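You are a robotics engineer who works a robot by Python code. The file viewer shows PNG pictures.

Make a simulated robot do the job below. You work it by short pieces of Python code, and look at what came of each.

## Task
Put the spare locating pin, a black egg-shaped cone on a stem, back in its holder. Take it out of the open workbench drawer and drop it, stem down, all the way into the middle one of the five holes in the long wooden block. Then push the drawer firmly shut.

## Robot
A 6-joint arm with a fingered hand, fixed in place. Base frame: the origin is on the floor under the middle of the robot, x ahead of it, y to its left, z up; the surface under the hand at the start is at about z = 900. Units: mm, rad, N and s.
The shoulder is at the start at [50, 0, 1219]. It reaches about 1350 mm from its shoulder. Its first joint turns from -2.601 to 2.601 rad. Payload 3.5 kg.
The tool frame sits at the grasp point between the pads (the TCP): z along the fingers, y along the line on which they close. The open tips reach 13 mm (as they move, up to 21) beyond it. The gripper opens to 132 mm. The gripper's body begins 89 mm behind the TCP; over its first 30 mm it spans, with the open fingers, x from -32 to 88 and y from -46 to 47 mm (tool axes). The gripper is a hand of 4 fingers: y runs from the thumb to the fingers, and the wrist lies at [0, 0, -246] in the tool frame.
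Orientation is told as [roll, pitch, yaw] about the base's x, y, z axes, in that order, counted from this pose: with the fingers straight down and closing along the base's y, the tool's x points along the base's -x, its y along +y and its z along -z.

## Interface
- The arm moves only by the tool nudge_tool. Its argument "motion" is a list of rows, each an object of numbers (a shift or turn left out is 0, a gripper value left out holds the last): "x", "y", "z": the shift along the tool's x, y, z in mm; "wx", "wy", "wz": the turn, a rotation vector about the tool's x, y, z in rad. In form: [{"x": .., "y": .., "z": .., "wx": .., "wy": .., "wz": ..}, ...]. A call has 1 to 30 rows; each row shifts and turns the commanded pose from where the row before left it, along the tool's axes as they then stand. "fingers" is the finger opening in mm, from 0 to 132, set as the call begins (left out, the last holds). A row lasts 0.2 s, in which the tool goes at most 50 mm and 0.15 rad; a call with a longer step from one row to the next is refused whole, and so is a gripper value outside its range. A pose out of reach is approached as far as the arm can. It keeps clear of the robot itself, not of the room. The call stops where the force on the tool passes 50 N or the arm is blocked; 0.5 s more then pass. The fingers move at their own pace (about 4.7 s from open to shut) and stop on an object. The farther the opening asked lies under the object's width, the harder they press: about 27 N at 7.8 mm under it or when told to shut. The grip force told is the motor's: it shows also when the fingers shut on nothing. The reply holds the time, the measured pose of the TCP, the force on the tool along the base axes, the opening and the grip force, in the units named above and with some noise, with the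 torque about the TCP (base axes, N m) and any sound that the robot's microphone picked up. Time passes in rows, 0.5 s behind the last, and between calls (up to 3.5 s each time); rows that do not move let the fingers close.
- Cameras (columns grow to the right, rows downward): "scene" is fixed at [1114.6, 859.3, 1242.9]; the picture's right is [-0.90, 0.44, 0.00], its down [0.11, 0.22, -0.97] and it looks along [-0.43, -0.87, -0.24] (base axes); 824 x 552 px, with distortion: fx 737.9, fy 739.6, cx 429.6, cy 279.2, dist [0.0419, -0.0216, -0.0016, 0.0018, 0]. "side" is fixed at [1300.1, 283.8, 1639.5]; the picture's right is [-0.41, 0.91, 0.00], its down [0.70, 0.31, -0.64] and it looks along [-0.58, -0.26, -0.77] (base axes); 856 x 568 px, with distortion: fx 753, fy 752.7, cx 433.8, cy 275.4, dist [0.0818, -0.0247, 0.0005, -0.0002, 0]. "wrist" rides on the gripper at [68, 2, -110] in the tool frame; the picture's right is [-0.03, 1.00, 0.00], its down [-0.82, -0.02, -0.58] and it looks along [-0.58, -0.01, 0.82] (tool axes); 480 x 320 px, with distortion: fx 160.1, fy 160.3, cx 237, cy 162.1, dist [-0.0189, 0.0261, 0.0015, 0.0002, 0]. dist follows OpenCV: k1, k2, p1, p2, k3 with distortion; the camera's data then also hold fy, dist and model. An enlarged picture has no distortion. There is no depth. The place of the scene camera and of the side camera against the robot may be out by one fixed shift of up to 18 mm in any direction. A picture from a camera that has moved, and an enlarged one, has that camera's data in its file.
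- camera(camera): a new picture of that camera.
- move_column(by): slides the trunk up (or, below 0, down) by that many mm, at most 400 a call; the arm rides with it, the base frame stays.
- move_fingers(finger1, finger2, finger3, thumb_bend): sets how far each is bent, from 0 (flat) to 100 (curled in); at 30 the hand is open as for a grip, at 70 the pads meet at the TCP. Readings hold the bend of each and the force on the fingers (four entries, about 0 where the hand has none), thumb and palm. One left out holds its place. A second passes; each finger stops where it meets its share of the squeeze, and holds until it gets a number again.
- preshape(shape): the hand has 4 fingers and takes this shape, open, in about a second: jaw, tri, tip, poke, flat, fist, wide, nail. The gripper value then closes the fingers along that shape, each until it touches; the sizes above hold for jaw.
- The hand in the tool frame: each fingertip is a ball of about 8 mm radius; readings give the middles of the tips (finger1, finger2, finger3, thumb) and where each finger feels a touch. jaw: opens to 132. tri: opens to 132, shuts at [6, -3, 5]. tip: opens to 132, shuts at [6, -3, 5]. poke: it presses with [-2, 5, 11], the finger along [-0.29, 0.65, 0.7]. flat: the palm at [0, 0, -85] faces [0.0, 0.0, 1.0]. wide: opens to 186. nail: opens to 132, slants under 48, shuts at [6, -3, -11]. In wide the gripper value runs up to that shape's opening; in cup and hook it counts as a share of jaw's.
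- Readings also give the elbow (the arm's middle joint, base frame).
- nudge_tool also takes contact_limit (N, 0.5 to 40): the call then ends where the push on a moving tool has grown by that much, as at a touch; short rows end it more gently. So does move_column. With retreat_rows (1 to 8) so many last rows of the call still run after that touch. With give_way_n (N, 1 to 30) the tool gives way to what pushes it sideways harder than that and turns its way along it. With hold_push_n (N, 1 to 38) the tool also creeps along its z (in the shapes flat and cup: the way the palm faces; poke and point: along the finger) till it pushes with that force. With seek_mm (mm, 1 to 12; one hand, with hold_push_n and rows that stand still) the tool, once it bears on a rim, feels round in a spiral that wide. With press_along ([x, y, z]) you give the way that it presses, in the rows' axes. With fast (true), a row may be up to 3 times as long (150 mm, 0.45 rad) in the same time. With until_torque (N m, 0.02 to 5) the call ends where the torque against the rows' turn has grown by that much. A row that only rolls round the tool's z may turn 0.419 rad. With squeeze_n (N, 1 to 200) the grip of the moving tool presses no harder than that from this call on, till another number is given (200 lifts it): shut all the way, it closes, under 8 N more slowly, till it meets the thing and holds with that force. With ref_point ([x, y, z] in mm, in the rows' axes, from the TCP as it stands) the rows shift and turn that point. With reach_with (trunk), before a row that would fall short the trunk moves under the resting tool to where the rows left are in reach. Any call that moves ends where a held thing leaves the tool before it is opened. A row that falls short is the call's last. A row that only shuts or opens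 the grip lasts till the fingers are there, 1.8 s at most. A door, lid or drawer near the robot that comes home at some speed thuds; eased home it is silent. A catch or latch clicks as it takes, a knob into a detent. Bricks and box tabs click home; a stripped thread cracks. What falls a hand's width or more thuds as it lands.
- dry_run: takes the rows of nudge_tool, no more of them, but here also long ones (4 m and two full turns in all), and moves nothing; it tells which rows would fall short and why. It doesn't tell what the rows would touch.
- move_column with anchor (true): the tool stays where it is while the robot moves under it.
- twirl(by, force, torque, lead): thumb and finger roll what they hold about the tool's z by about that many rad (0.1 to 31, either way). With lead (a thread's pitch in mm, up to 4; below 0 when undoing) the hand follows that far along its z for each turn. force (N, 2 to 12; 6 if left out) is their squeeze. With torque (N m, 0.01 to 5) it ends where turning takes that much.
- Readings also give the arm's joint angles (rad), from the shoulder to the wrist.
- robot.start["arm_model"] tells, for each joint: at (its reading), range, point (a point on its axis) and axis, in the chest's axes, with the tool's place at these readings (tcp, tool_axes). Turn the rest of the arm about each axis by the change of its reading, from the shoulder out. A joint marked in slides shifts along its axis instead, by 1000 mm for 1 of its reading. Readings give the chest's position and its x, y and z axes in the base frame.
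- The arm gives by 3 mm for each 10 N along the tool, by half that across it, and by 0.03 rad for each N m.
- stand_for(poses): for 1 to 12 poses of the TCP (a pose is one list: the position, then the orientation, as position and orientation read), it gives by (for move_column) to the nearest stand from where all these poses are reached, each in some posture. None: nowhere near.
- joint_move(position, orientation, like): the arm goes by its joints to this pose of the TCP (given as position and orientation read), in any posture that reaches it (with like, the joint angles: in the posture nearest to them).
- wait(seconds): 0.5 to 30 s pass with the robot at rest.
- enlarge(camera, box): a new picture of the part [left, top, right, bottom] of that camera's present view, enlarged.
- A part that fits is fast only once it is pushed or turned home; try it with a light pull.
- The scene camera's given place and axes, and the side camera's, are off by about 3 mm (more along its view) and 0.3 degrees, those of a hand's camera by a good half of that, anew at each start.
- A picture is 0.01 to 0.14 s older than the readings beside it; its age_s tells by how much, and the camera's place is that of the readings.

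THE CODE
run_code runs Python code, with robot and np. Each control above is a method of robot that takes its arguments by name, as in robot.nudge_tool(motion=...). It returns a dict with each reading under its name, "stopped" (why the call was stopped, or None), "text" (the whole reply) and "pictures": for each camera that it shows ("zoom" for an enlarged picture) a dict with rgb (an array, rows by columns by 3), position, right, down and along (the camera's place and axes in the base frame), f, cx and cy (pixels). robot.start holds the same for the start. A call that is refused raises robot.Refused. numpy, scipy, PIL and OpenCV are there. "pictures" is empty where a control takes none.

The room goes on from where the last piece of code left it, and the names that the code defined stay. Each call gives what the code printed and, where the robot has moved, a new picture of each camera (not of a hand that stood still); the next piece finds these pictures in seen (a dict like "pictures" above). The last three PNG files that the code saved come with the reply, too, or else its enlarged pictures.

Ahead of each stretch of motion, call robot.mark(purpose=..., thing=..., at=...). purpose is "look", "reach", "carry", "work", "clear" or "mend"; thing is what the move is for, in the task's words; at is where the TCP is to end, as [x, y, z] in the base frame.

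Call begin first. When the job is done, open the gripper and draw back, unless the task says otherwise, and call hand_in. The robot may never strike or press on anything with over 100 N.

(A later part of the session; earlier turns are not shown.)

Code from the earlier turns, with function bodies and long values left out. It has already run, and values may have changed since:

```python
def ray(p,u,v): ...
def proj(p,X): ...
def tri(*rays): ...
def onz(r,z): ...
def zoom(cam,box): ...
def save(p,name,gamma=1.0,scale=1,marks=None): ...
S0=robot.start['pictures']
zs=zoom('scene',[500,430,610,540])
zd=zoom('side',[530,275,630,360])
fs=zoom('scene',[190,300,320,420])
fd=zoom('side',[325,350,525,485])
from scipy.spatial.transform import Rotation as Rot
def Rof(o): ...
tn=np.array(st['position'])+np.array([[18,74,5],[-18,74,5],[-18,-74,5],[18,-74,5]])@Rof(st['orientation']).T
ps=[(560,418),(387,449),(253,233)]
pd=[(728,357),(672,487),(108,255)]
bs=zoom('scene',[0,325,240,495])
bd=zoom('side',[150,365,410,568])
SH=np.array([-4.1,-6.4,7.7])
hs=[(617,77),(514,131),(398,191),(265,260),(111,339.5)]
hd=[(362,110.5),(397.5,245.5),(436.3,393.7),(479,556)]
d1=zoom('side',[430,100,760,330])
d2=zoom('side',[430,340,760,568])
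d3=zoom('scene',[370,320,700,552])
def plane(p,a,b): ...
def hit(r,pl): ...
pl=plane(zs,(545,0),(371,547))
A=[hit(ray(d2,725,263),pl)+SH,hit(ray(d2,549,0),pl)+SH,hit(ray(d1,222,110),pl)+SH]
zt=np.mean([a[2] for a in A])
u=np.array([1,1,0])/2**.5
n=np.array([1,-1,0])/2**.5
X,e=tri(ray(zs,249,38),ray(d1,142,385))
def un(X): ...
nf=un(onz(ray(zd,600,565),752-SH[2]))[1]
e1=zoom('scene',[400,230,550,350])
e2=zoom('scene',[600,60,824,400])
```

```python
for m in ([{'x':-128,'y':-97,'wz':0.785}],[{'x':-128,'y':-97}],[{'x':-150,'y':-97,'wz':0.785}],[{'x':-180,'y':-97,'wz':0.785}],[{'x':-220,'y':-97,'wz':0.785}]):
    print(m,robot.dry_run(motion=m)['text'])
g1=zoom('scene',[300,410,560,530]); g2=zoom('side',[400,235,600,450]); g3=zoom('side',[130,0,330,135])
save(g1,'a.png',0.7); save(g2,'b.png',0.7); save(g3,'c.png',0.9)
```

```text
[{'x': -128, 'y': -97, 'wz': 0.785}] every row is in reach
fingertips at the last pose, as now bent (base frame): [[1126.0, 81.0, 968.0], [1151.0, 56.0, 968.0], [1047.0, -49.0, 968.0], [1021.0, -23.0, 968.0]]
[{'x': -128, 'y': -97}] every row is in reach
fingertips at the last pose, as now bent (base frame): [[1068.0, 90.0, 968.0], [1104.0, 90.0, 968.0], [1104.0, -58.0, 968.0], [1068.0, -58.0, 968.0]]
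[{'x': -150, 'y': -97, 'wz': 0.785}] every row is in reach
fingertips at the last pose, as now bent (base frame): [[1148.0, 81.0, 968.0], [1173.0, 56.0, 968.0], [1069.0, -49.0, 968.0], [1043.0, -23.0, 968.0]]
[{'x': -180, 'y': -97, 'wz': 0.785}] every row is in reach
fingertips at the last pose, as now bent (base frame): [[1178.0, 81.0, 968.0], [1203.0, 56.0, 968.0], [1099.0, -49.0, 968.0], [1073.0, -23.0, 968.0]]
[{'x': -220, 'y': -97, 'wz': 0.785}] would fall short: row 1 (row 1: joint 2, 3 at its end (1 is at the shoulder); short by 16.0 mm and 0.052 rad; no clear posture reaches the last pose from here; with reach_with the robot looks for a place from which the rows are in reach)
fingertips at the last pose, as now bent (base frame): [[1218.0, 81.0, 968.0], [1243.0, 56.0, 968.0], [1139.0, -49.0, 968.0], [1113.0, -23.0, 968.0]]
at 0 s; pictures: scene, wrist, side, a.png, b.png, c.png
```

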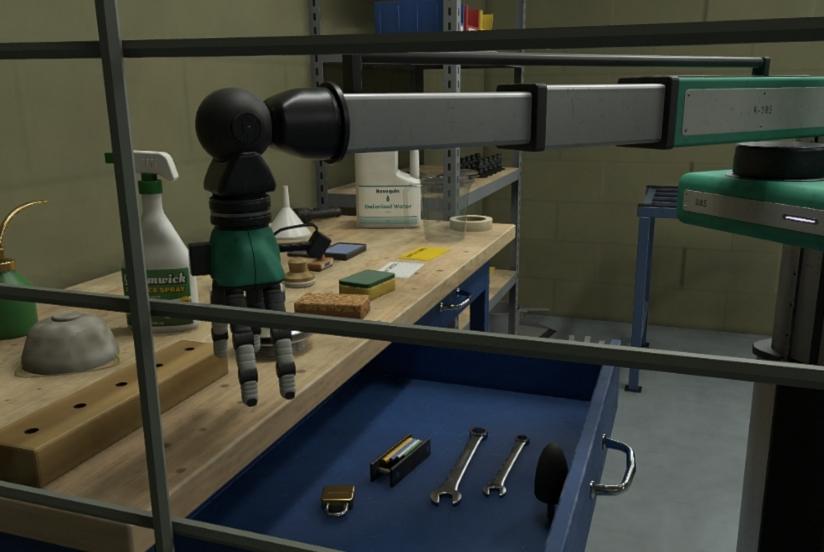

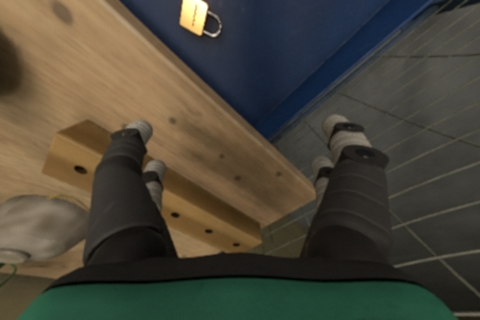

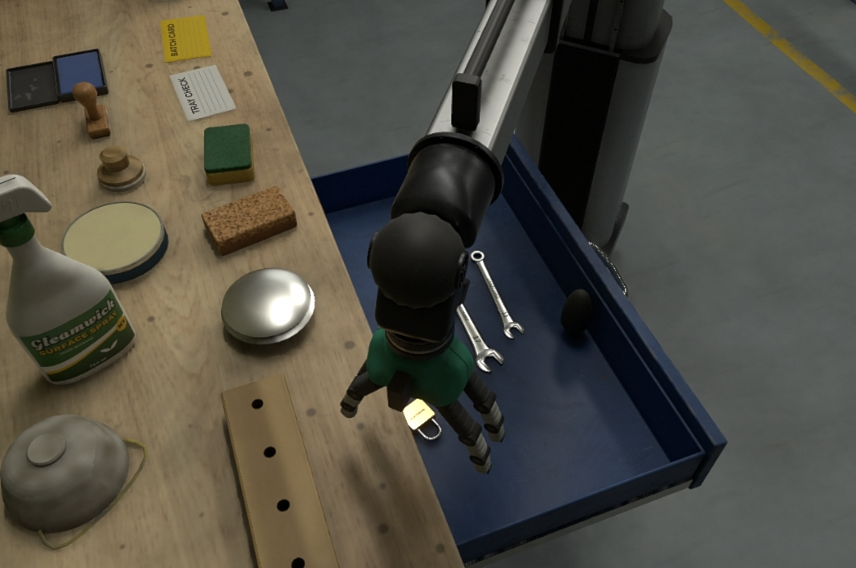

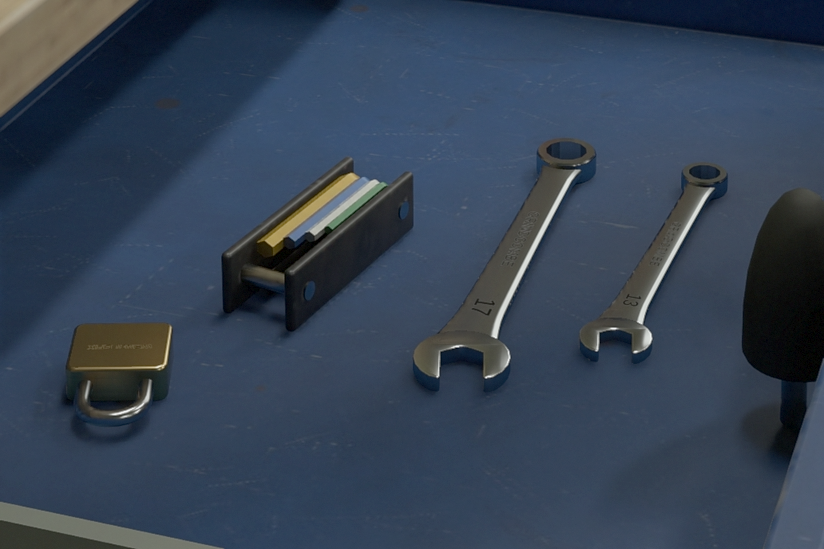

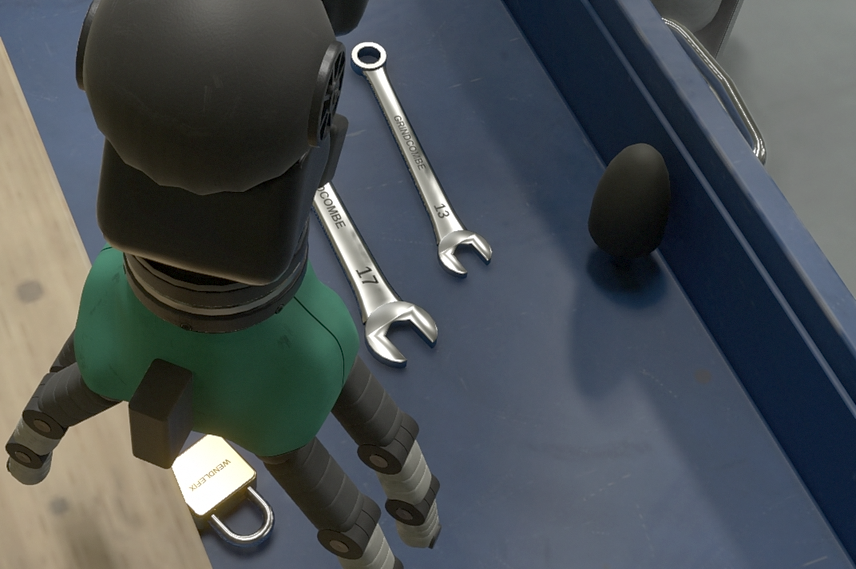

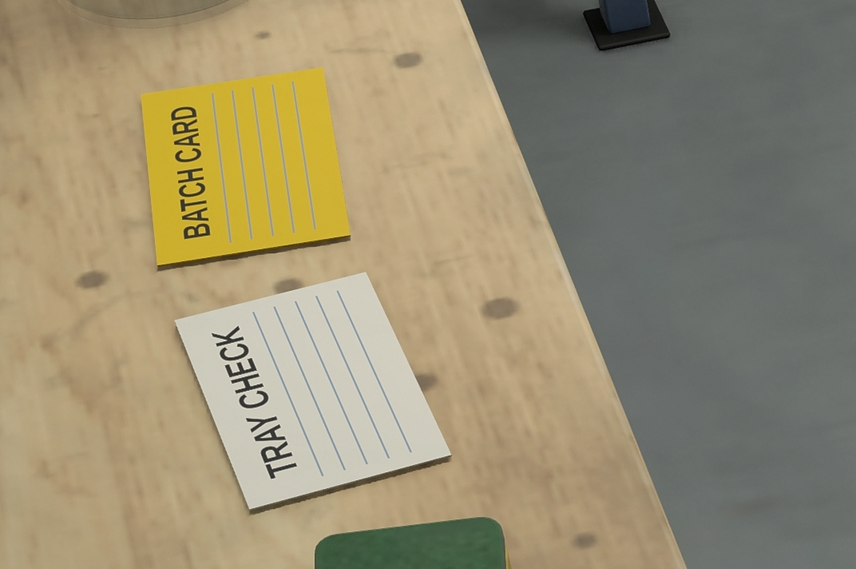

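```python
from scipy.optimize import least_squares
# (scene pic, uv, side pic, uv, plane-id)
C=[(e1,(303,87.5),g3,(324,68),'c'),(e1,(201,141),g3,(350,236),'c'),(e1,(55,127.5),g3,(157,265),'c'),(e1,(182,153.5),g3,(366,272),'c'),(e1,(104,221),g3,(451,456),'c'),
(e1,(370,98),g3,(407,60),'t'),(e1,(250,185),g3,(499,308),'t'),(e1,(131,270),g3,(585,541),'t'),
(bs,(730,197),bd,(512,134),'t'),(bs,(661,338),bd,(715,342),'t'),
(g1,(705,171.5),g2,(368.5,55.5),None),(zs,(249,38),d1,(142,385),None)]+[(bs,hs[i],bd,hd[i],'b') for i in (0,2,3)]
K=[(fs,ps[i],tn[i]) for i in range(3)]+[(fd,pd[i],tn[i]) for i in range(3)]
def isscene(p): return abs(p['position'][1]-859.3)<1
def corr(p,x=None):
    x=XC if x is None else x
    k=0 if isscene(p) else 6
    R=Rot.from_rotvec(x[k+3:k+6]*1e-3).as_matrix()
    q=dict(p); q['position']=np.array(p['position'])+x[k:k+3]+x[12:15]
    for a in ('right','down','along'): q[a]=R@np.array(p[a])
    return q
def res(x):
    r=list(x[0:3]/2.5)+list(x[6:9]/2.5)+list(x[3:6]/4)+list(x[9:12]/4)+list(x[12:15]/12)
    Z={}
    for a,ua,b,ub,pl in C:
        (o1,d1_),(o2,d2_)=ray(corr(a,x),*ua),ray(corr(b,x),*ub)
        nn=np.cross(d1_,d2_);nn/=np.linalg.norm(nn)
        r.append((o1-o2)@nn/0.4)
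        if pl: Z.setdefault(pl,[]).append(tri((o1,d1_),(o2,d2_))[0][2])
    for k,v in Z.items(): r+=list((np.array(v)-np.mean(v))/0.3)
    r.append((np.mean(Z['t'])-900)/1.0)
    for a,ua,X in K:
        o,d=ray(corr(a,x),*ua); r+=list(np.cross(X-o,d)/0.8)
    return np.array(r)
sol=least_squares(res,np.r_[np.zeros(12),SH],diff_step=None,x_scale=1.0,jac='3-point')
XC=sol.x; print(XC, np.abs(sol.fun).max(), (sol.fun**2).sum())
def T(a,ua,b,ub): return tri(ray(corr(a),*ua),ray(corr(b),*ub))
for i in range(4): print('hole',T(bs,hs[i],bd,hd[i]))
for nm,a,b in [('top',(402,67),(436,108)),('foot',(390,436),(378,392)),('base',(394,322),(395,306))]:
    X,e=T(zs,a,zd,b); print(nm,X,un(X),e)
zf=T(zs,(390,436),zd,(378,392))[0][2]
print('floor edge',[un(onz(ray(corr(p),*uv),zf)) for p,uv in [(d2,(618,305)),(zd,(600,565)),(zd,(245,0)),(d1,(203,232))]])
pl=plane(corr(zs),(545,0),(371,547))
print('front inner top',[un(hit(ray(corr(p),*uv),pl)) for p,uv in [(d2,(725,263)),(d2,(549,0)),(d1,(222,110))]])
print('bench edge',[un(onz(ray(corr(S0['side']),*uv),900)) for uv in [(464,566),(311,178),(240,2)]])
```

```text
[ 0.082  0.199 -1.189 -0.664 -7.881 -0.53  -0.273 -0.414  1.602  0.171
 -0.426  1.869 -4.386 -4.953  9.524] 2.336709716166373 32.984878267074365
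hole (array([996.699, -62.551, 940.691]), [0.1, 0.1])
hole (array([1039.015,  -20.379,  940.48 ]), [0.06, 0.06])
hole (array([1081.255,   21.872,  940.602]), [0.03, 0.03])
hole (array([1123.397,   63.938,  940.621]), [0.09, 0.09])
top [628.359 197.946 845.381] [584.286 304.348 845.381] [0.45, 0.45]
foot [629.751 200.314 748.926] [586.945 303.658 748.926] [0.28, 0.28]
base [629.072 199.409 779.1  ] [585.825 303.817 779.1  ] [0.38, 0.38]
floor edge [array([809.687, 279.949, 748.926]), array([643.656, 280.125, 748.926]), array([476.196, 280.568, 748.926]), array([284.144, 280.065, 748.926])]
front inner top [array([844.984, 274.666, 855.625]), array([688.615, 274.577, 856.563]), array([284.379, 274.924, 856.542])]
bench edge [array([883.364, 600.665, 900.   ]), array([294.443, 598.81 , 900.   ]), array([-201.713,  597.725,  900.   ])]
at 0 s; pictures: none, as the robot has not moved
```

```python
def xy(uu,nn,z): return u*uu+n*nn+np.array([0,0,z])
cmdP=np.array([958.2,113.4,972.6]); cmdR=Rof([0,0,0])
def rows_to(P,R=None,N=None,P0=None,R0_=None,ease=True):
    P0=cmdP if P0 is None else P0; Ra=cmdR if R0_ is None else R0_
    R=Ra if R is None else R
    rv=Rot.from_matrix(Ra.T@R).as_rotvec(); D=np.array(P)-P0
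    if N is None: N=int(max(2,np.ceil(np.linalg.norm(D)/28),np.ceil(np.linalg.norm(rv)/0.085)))
    s=np.linspace(0,1,N+1)
    if ease: s=s*s*(3-2*s)
    rows=[]
    for i in range(N):
        Ri=Ra@Rot.from_rotvec(rv*s[i]).as_matrix(); d=Ri.T@D*(s[i+1]-s[i]); w=rv*(s[i+1]-s[i])
        rows.append(dict(zip(('x','y','z','wx','wy','wz'),map(float,np.r_[d,w]))))
    return rows
def go(P,R=None,N=None,ease=True,**kw):
    global cmdP,cmdR
    r=robot.nudge_tool(motion=rows_to(P,R,N,ease=ease),**kw)
    cmdP=np.array(P,float); cmdR=cmdR if R is None else R
    return r
def col(by,**kw):
    global cmdP
    r=robot.move_column(by=float(by),**kw); cmdP=cmdP+np.array([0,0,by]); return r
Rg=Rof([0,0,-np.pi/4])
G=xy(585.8,311.3,811)
robot.mark(purpose='reach',thing='spare locating pin',at=G.tolist())
r=go([G[0],G[1],cmdP[2]],Rg,fingers=62); print(r['text'])
r=col(-88); print(r['text']); print(un(r['position']))
```

```text
time: 3.0
position: [634.1, 194.1, 972.5]
orientation: [0.0, 0.001, -0.78]
contact_force: [0.1, 0.1, 0.0]
moment: [0.02, 0.03, 0.01]
gripper_width: 61.2
finger_force: 0.1
shape: jaw
bend: [51.0, 51.0, 51.0, 51.0]
finger forces: [0.1, 0.0, 0.0, 0.1, 0.0, 0.0]
fingertips: [[17.4, 39.5, 4.6], [-17.8, 38.9, 4.9], [-18.1, -39.6, 4.8], [18.0, -38.7, 5.0]]
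joint angles: [-0.319, 0.0, 0.056, 0.08, 0.0, -1.571, -0.469]
elbow: [542.4, 163.7, 1218.3]
joints allow a turn about the tool's z of: [3.316, -2.443]
trunk travel left (down, up): [-884.0, 86.0]
chest position: [-0.2, -1.2, 1219.1]
chest axes: [[1.0, 0.0, 0.0], [0.0, 1.0, 0.0], [0.0, 0.0, 1.0]]
time: 4.6
position: [634.8, 194.0, 884.2]
orientation: [0.0, 0.001, -0.788]
contact_force: [-0.9, -0.4, 1.5]
moment: [0.01, -0.03, 0.01]
gripper_width: 61.2
finger_force: 0.2
shape: jaw
bend: [51.0, 51.0, 51.0, 51.0]
finger forces: [0.0, 0.1, 0.0, 0.0, 0.0, 0.0]
fingertips: [[17.4, 39.5, 4.6], [-17.8, 38.9, 4.9], [-18.1, -39.6, 4.8], [18.0, -38.7, 5.0]]
joint angles: [-0.319, 0.0, 0.056, 0.08, 0.0, -1.571, -0.461]
elbow: [538.8, 160.4, 1129.5]
trunk travel left (down, up): [-796.0, 174.0]
chest position: [-0.2, -0.7, 1131.7]
chest axes: [[1.0, 0.0, 0.0], [0.0, 1.0, 0.0], [0.0, 0.0, 1.0]]
[586.05  311.693 884.2  ]
at 5 s; pictures: scene, wrist, side
```

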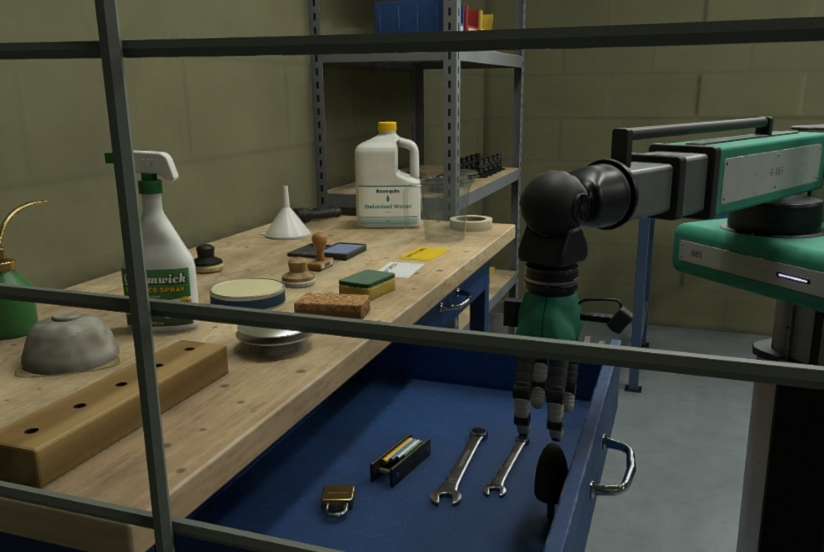

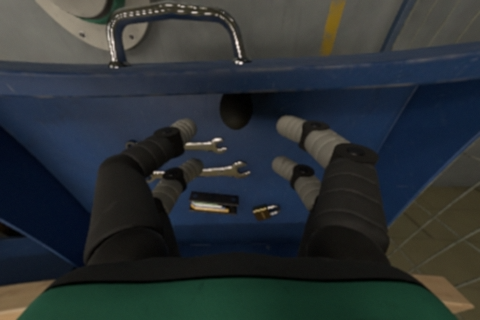

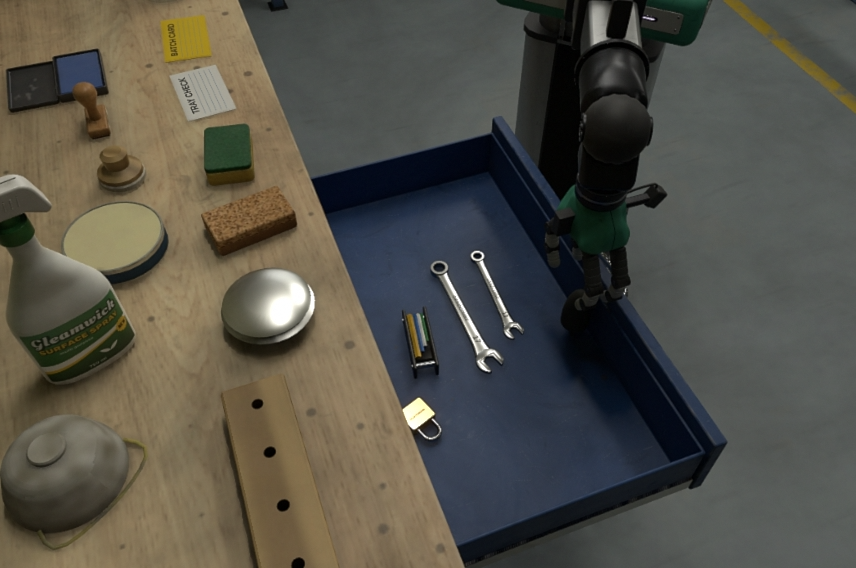

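```python
W1=seen['wrist']
h1=zoom('scene',[490,385,610,490]); h2=zoom('side',[525,230,655,340]); h3=zoom('wrist',[160,70,320,190])
tp=np.array([634.6,194.1,884.4])+np.array([[18,39,5],[-18,39,5],[-18,-39,5],[18,-39,5]])@Rg.T
def pinpts(base,ax=np.array([0,0,1.])):
    ax=ax/np.linalg.norm(ax); a=np.cross(ax,[1,0,0]);a/=np.linalg.norm(a);b=np.cross(ax,a)
    P=[]
    for h in (0,22,44,58,66):
        rr=20.8*np.sqrt(1-(h/66.)**2)
        P+=[base+ax*h+rr*(a*np.cos(t)+b*np.sin(t)) for t in np.linspace(0,2*np.pi,16,endpoint=False)]
    return np.array(P)
PB=xy(585.8,303.8,779.1)
M=np.vstack([tp,pinpts(PB)])
save(h1,'a.png',0.55,marks=proj(corr(h1),M)); save(h2,'b.png',0.55,marks=proj(corr(h2),M)); save(h3,'c.png',0.55,marks=proj(h3,np.vstack([M,[xy(a,274.7,856) for a in range(520,660,10)]])),scale=2)
print(proj(corr(h1),tp),proj(corr(h2),tp),proj(h3,tp)*2)
```

```text
[[452.399 248.676]
 [286.037 225.683]
 [353.759  86.082]
 [507.753 105.489]] [[516.875 339.628]
 [389.613 379.814]
 [248.889 158.981]
 [371.494 122.373]] [[732.562 304.547]
 [699.428 508.661]
 [232.895 519.341]
 [186.38  319.254]]
at 5 s; pictures: a.png, b.png, c.png
```

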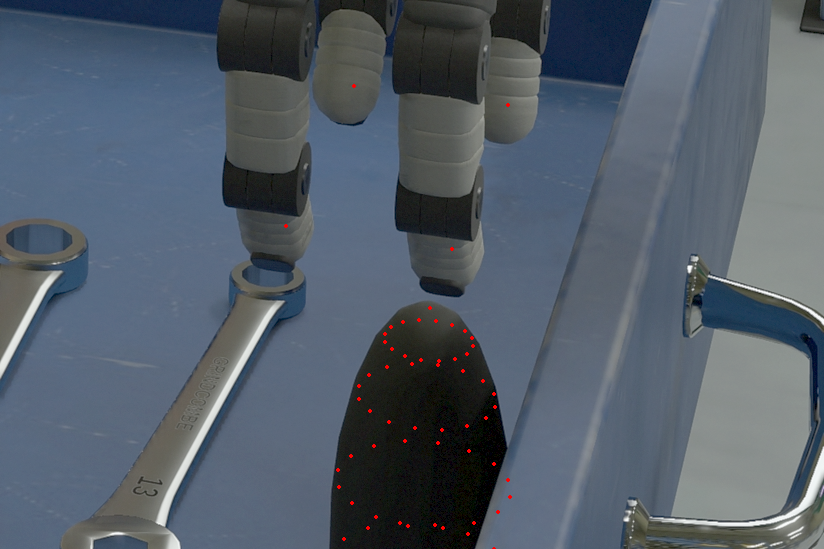

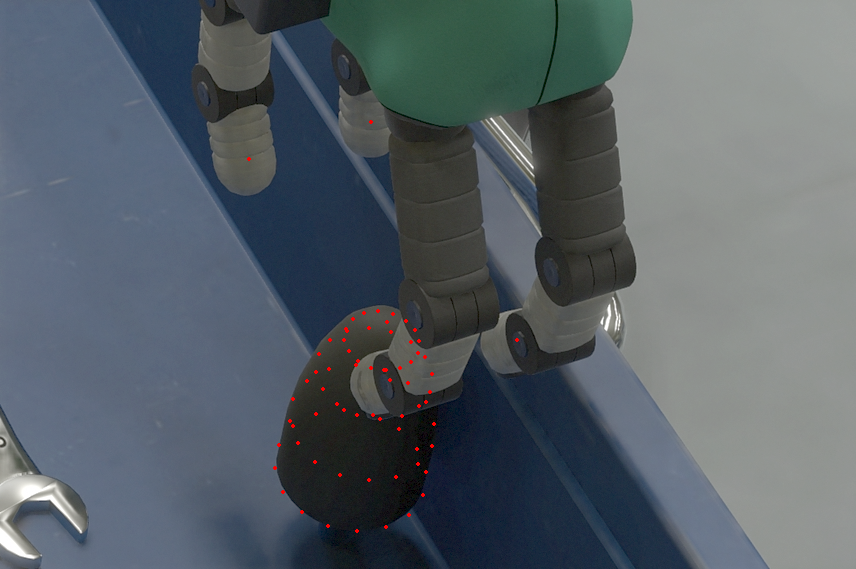

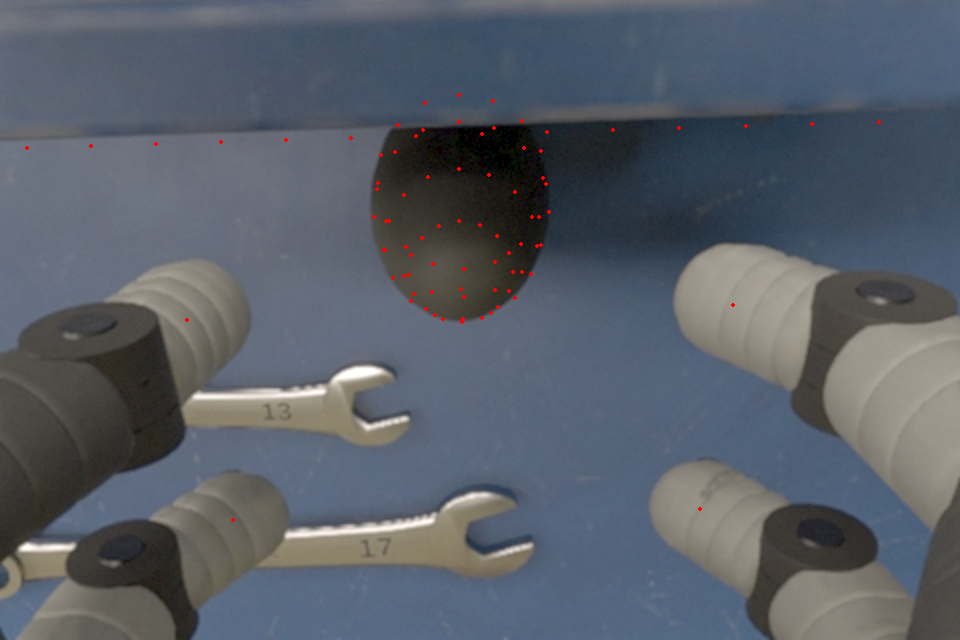

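```python
G=xy(585.8,309.6,804.5)
robot.mark(purpose='reach',thing='spare locating pin',at=G.tolist())
r=col(-80,contact_limit=8); print(r['stopped'],r['position'],r['contact_force'],r['finger forces'])
if r['stopped'] is None and abs(r['position'][2]-804.5)<2:
    rows=rows_to([G[0],G[1],cmdP[2]],N=1)+[{}]*11
    r=robot.nudge_tool(motion=rows,fingers=0,squeeze_n=14); cmdP[:2]=G[:2]; print(r['text'])
h1=zoom('scene',[490,420,610,540]); h2=zoom('side',[515,255,645,365]); h3=zoom('wrist',[150,80,330,210])
save(h1,'a.png',0.55); save(h2,'b.png',0.55); save(h3,'c.png',0.55,scale=2,marks=proj(h3,pinpts(PB)))
```

```text
None [636.0, 193.3, 804.5] [0.4, 0.2, 0.8] [0.1, 0.0, 0.0, 0.0, 0.0, 0.0]
time: 13.1
position: [633.7, 195.4, 804.3]
orientation: [0.0, 0.001, -0.788]
contact_force: [0.2, -0.5, 0.0]
mean force: [-0.21, 0.23, 0.24]
moment: [-0.03, -0.01, 0.02]
gripper_width: 19.5
finger_force: 9.8
shape: jaw
bend: [61.0, 71.0, 71.0, 61.0]
finger forces: [11.1, 0.0, 0.0, 0.0, 11.1, 0.0]
fingertips: [[18.1, 23.9, 5.1], [-18.0, 5.9, 3.5], [-17.6, -5.7, 4.2], [18.7, -21.6, 4.8]]
touch: [[14.6, 19.2, 5.3], -, -, [17.5, -17.6, 4.7]]
joint angles: [-0.323, 0.0, 0.056, 0.08, 0.0, -1.571, -0.459]
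elbow: [539.5, 165.8, 1053.6]
joints allow a turn about the tool's z of: [3.316, -2.443]
trunk travel left (down, up): [-716.0, 254.0]
chest position: [0.5, 0.0, 1051.4]
chest axes: [[1.0, 0.0, -0.0001], [0.0, 1.0, 0.0], [0.0001, 0.0, 1.0]]
at 13 s; pictures: scene, wrist, side, a.png, b.png, c.png
```

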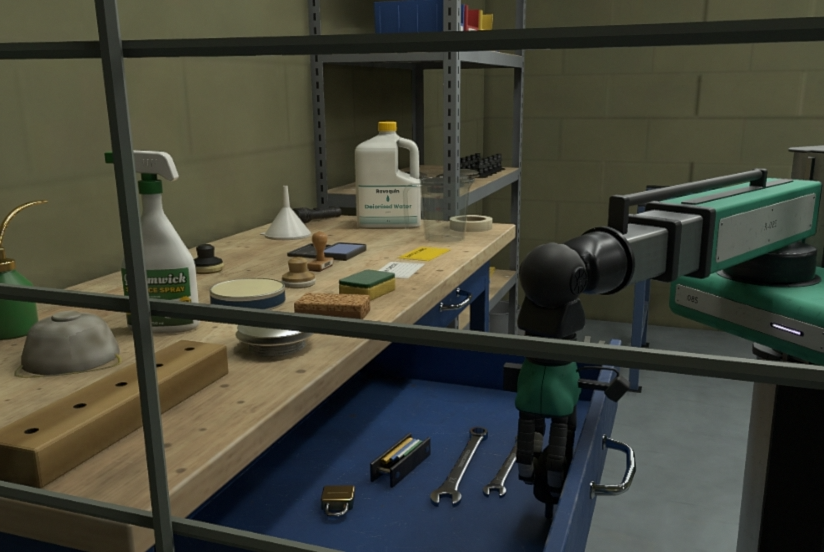

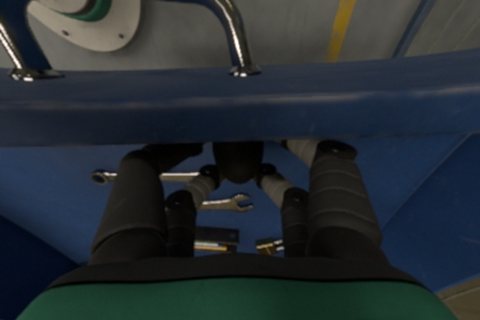

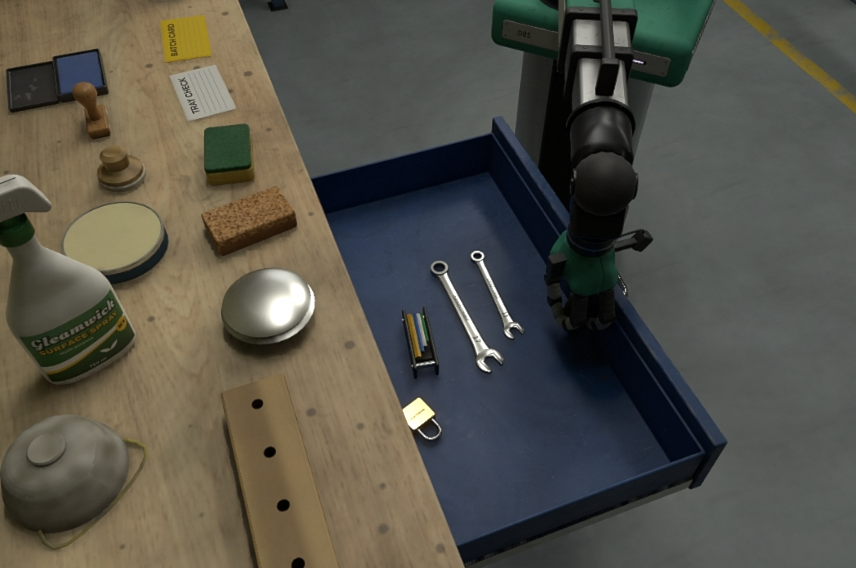

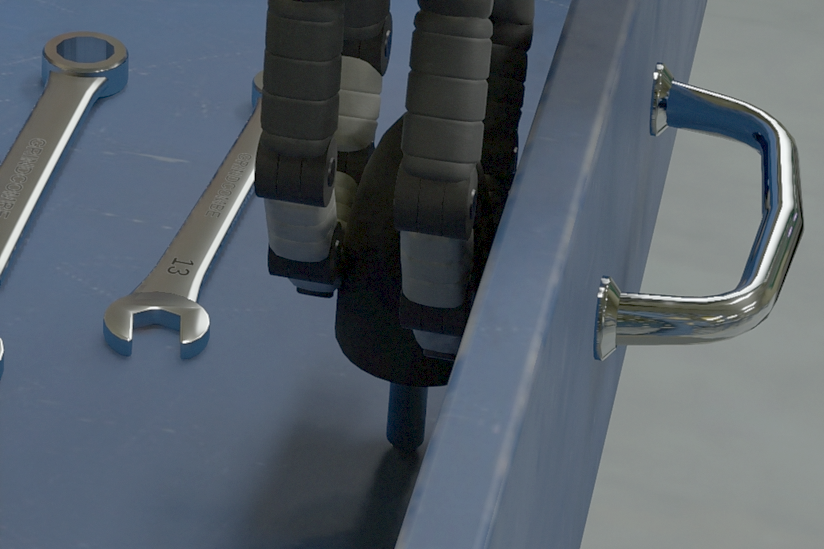

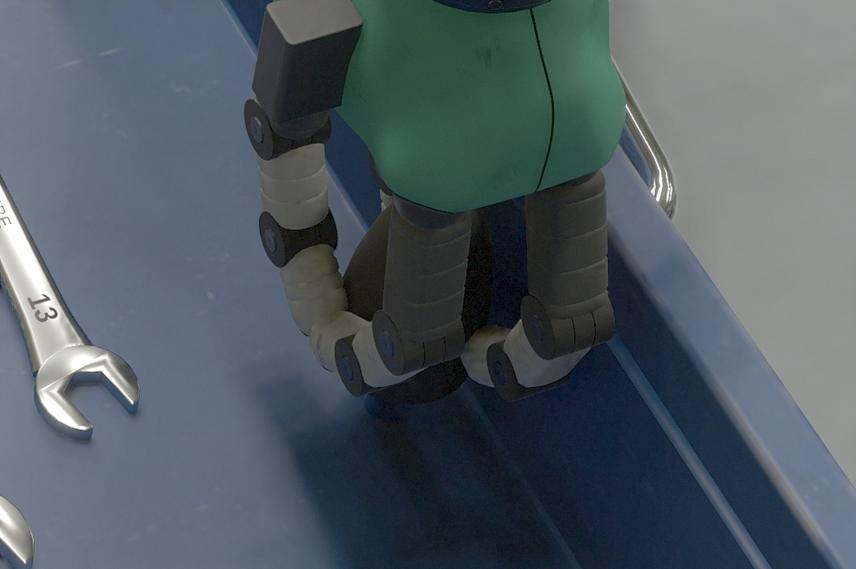

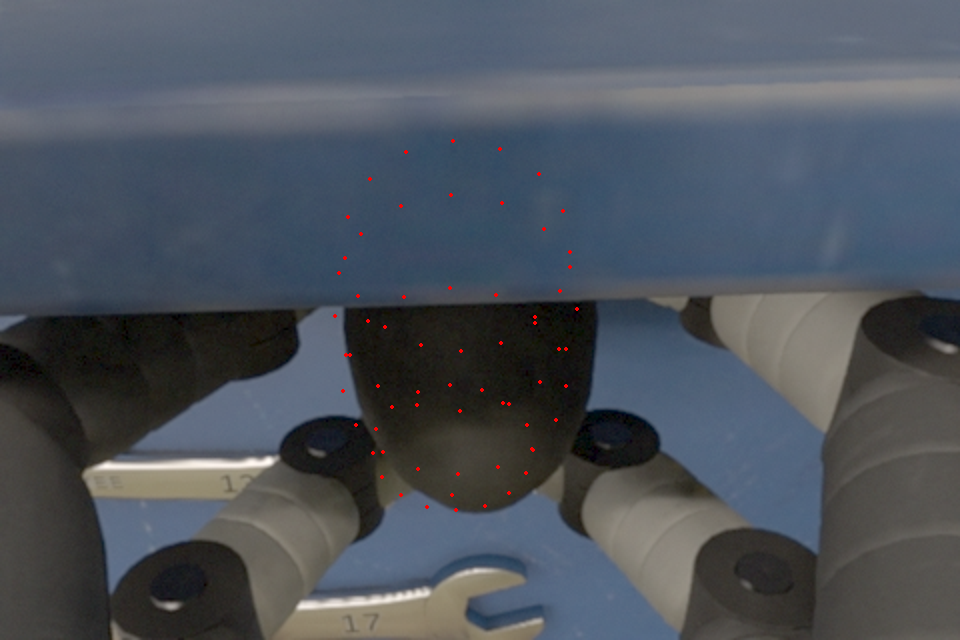

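```python
HOLE=T(bs,hs[2],bd,hd[2])[0]
robot.mark(purpose='carry',thing='spare locating pin',at=[1085.5,17.5,996.0])
r=col(208); print(r['text'])
h1=zoom('scene',[490,255,620,385]); h2=zoom('side',[555,175,685,285]); h3=zoom('wrist',[150,80,330,210])
PBn=PB+[0,0,208]
M=np.vstack([pinpts(PBn),PBn-[0,0,30]])
save(h1,'a.png',0.55,marks=proj(corr(h1),M)); save(h2,'b.png',0.55,marks=proj(corr(h2),M)); save(h3,'c.png',0.55,scale=2,marks=proj(h3,M))
```

```text
time: 16.0
position: [633.9, 195.2, 1012.8]
orientation: [0.0, 0.001, -0.788]
contact_force: [0.2, 0.5, -1.4]
moment: [0.0, 0.01, 0.0]
gripper_width: 18.3
finger_force: 13.6
shape: jaw
bend: [61.0, 71.0, 71.0, 62.0]
finger forces: [12.3, 0.1, 0.1, 0.1, 13.2, 0.1]
fingertips: [[18.1, 23.9, 5.1], [-18.0, 5.9, 3.5], [-17.6, -4.5, 4.4], [20.1, -20.7, 5.3]]
touch: [[14.6, 19.8, 5.2], -, -, [17.4, -16.9, 4.1]]
joint angles: [-0.323, 0.0, 0.056, 0.08, 0.0, -1.571, -0.459]
elbow: [537.3, 158.9, 1260.7]
trunk travel left (down, up): [-924.0, 46.0]
chest position: [0.0, 0.0, 1258.1]
chest axes: [[1.0, 0.0, 0.0], [0.0, 1.0, 0.0], [0.0, 0.0, 1.0]]
at 16 s; pictures: scene, wrist, side, a.png, b.png, c.png
```

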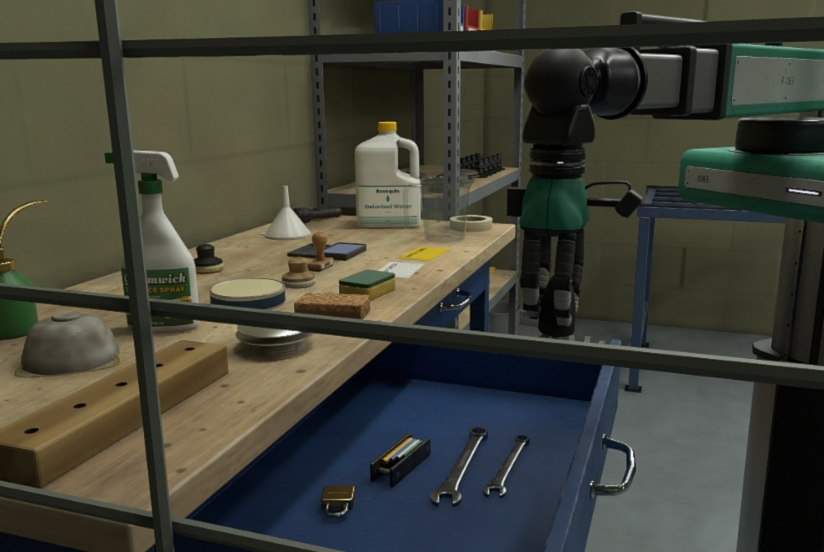

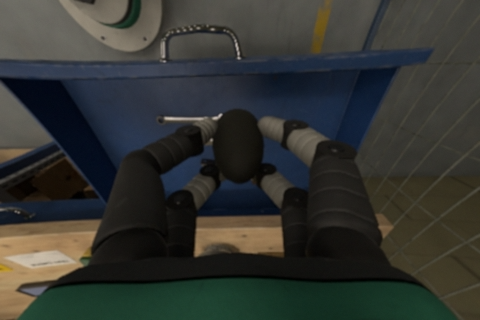

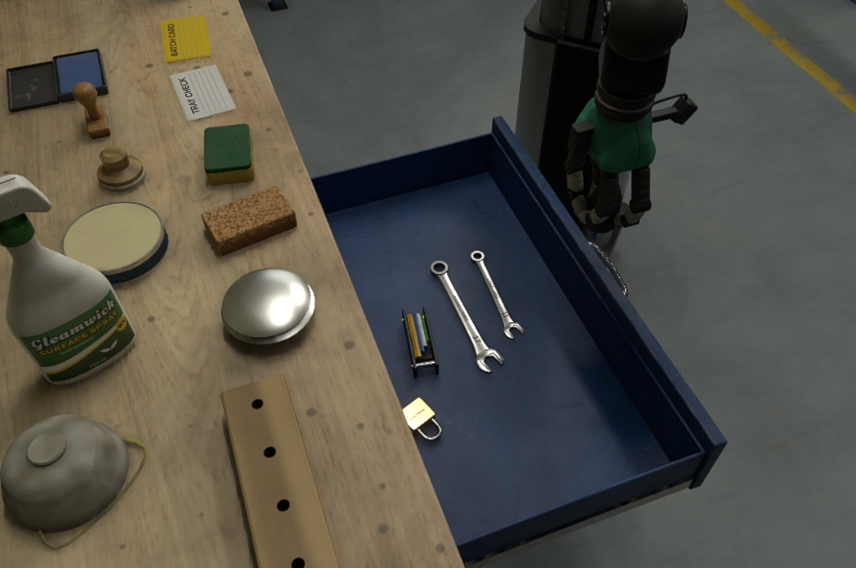

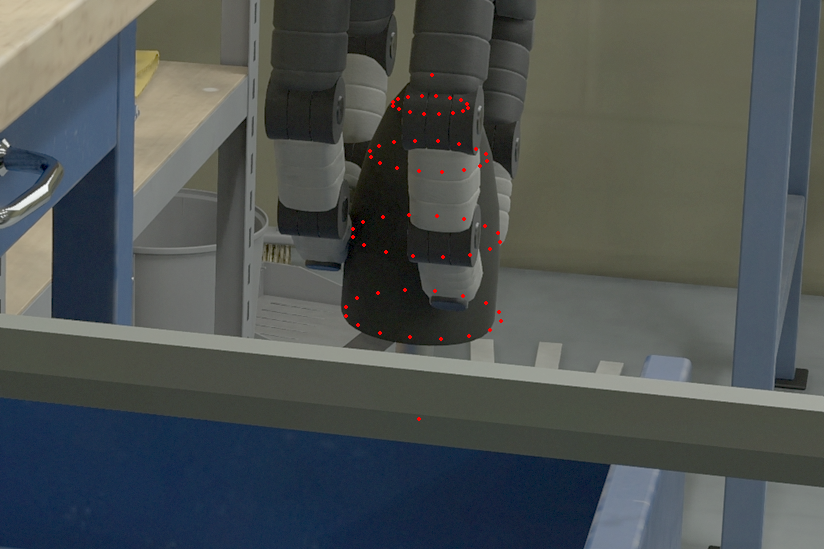

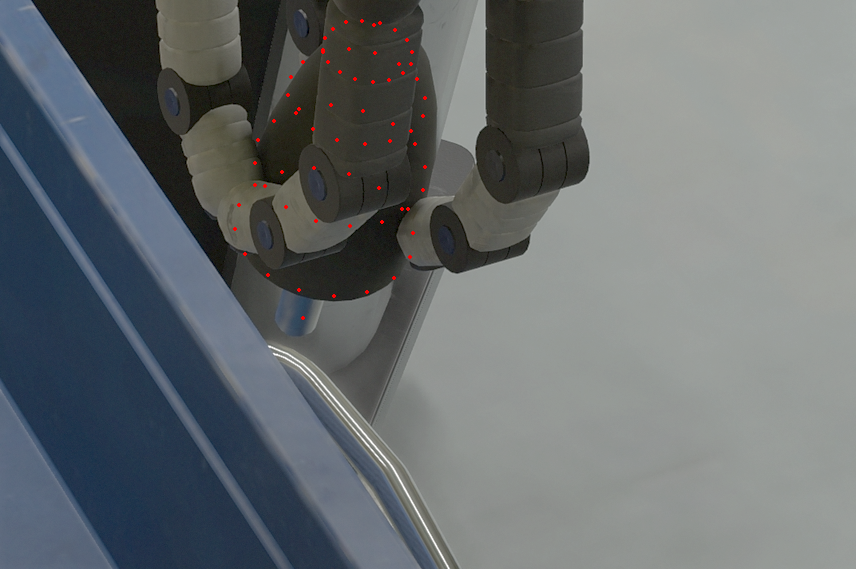

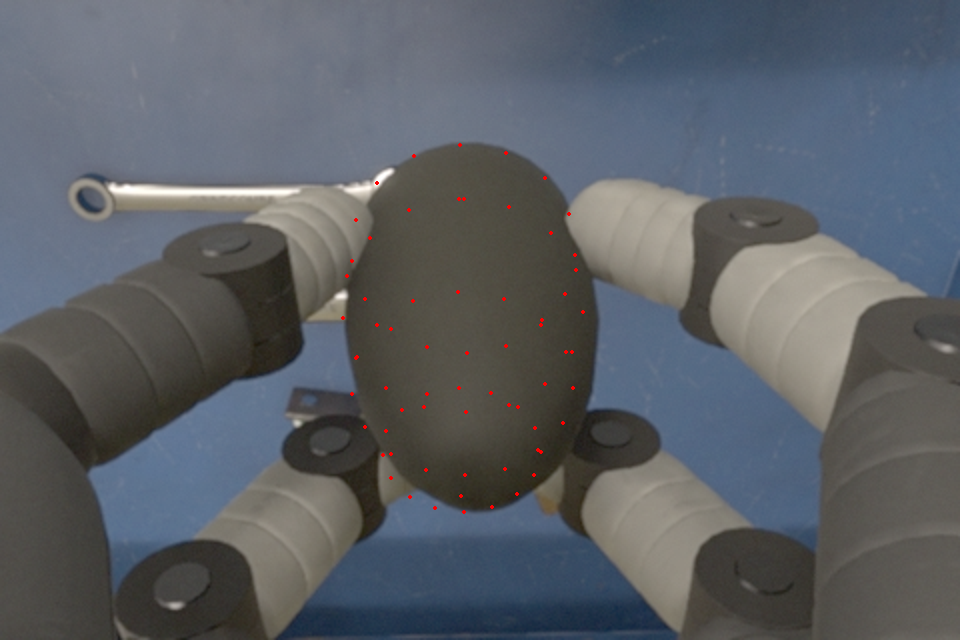

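```python
W2=seen['wrist']; L1,L2,L3=h1,h2,h3
Pt=HOLE-Rg@np.array([5.2,1.3,0]); Pt[2]=cmdP[2]; print(Pt)
robot.mark(purpose='carry',thing='spare locating pin',at=[float(Pt[0]),float(Pt[1]),968.0])
r=go(Pt,N=18); print(r['text'])
h1=zoom('scene',[65,295,170,400]); h2=zoom('side',[215,435,345,540]); h3=zoom('wrist',[150,80,330,210])
B=np.array([HOLE[0],HOLE[1],PBn[2]])
M=np.vstack([pinpts(B),B-[0,0,30],HOLE])
save(h1,'a.png',0.55,marks=proj(corr(h1),M)); save(h2,'b.png',0.55,marks=proj(corr(h2),M)); save(h3,'c.png',0.55,scale=2,marks=proj(h3,M))
print(proj(corr(h1),np.array([B,B-[0,0,30],HOLE])),proj(corr(h2),np.array([B,B-[0,0,30],HOLE])))
```

```text
[1084.013   17.275 1012.6  ]
time: 20.1
position: [1083.7, 18.5, 1012.4]
orientation: [-0.002, 0.001, -0.788]
contact_force: [0.5, 0.4, -1.0]
moment: [-0.01, -0.02, 0.01]
gripper_width: 18.3
finger_force: 13.8
shape: jaw
bend: [61.0, 71.0, 71.0, 62.0]
finger forces: [12.2, 0.0, 0.0, 0.1, 13.3, 0.0]
fingertips: [[18.3, 22.4, 4.4], [-18.0, 5.9, 3.5], [-17.6, -4.5, 4.4], [20.1, -20.7, 5.3]]
touch: [[15.4, 19.5, 5.9], -, -, [17.2, -16.5, 4.5]]
joint angles: [-0.017, 0.0, 0.267, 0.288, 0.0, -1.571, -0.764]
elbow: [985.4, 18.8, 1259.2]
joints allow a turn about the tool's z of: [3.665, -2.094]
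trunk travel left (down, up): [-924.0, 46.0]
chest position: [0.1, 0.1, 1258.2]
chest axes: [[1.0, 0.0, -0.0001], [0.0, 1.0, -0.0001], [0.0001, 0.0001, 1.0]]
[[406.472 256.025]
 [422.569 392.312]
 [431.295 466.2  ]] [[403.56  269.338]
 [430.84  342.354]
 [445.116 380.562]]
at 20 s; pictures: scene, wrist, side, a.png, b.png, c.png
```

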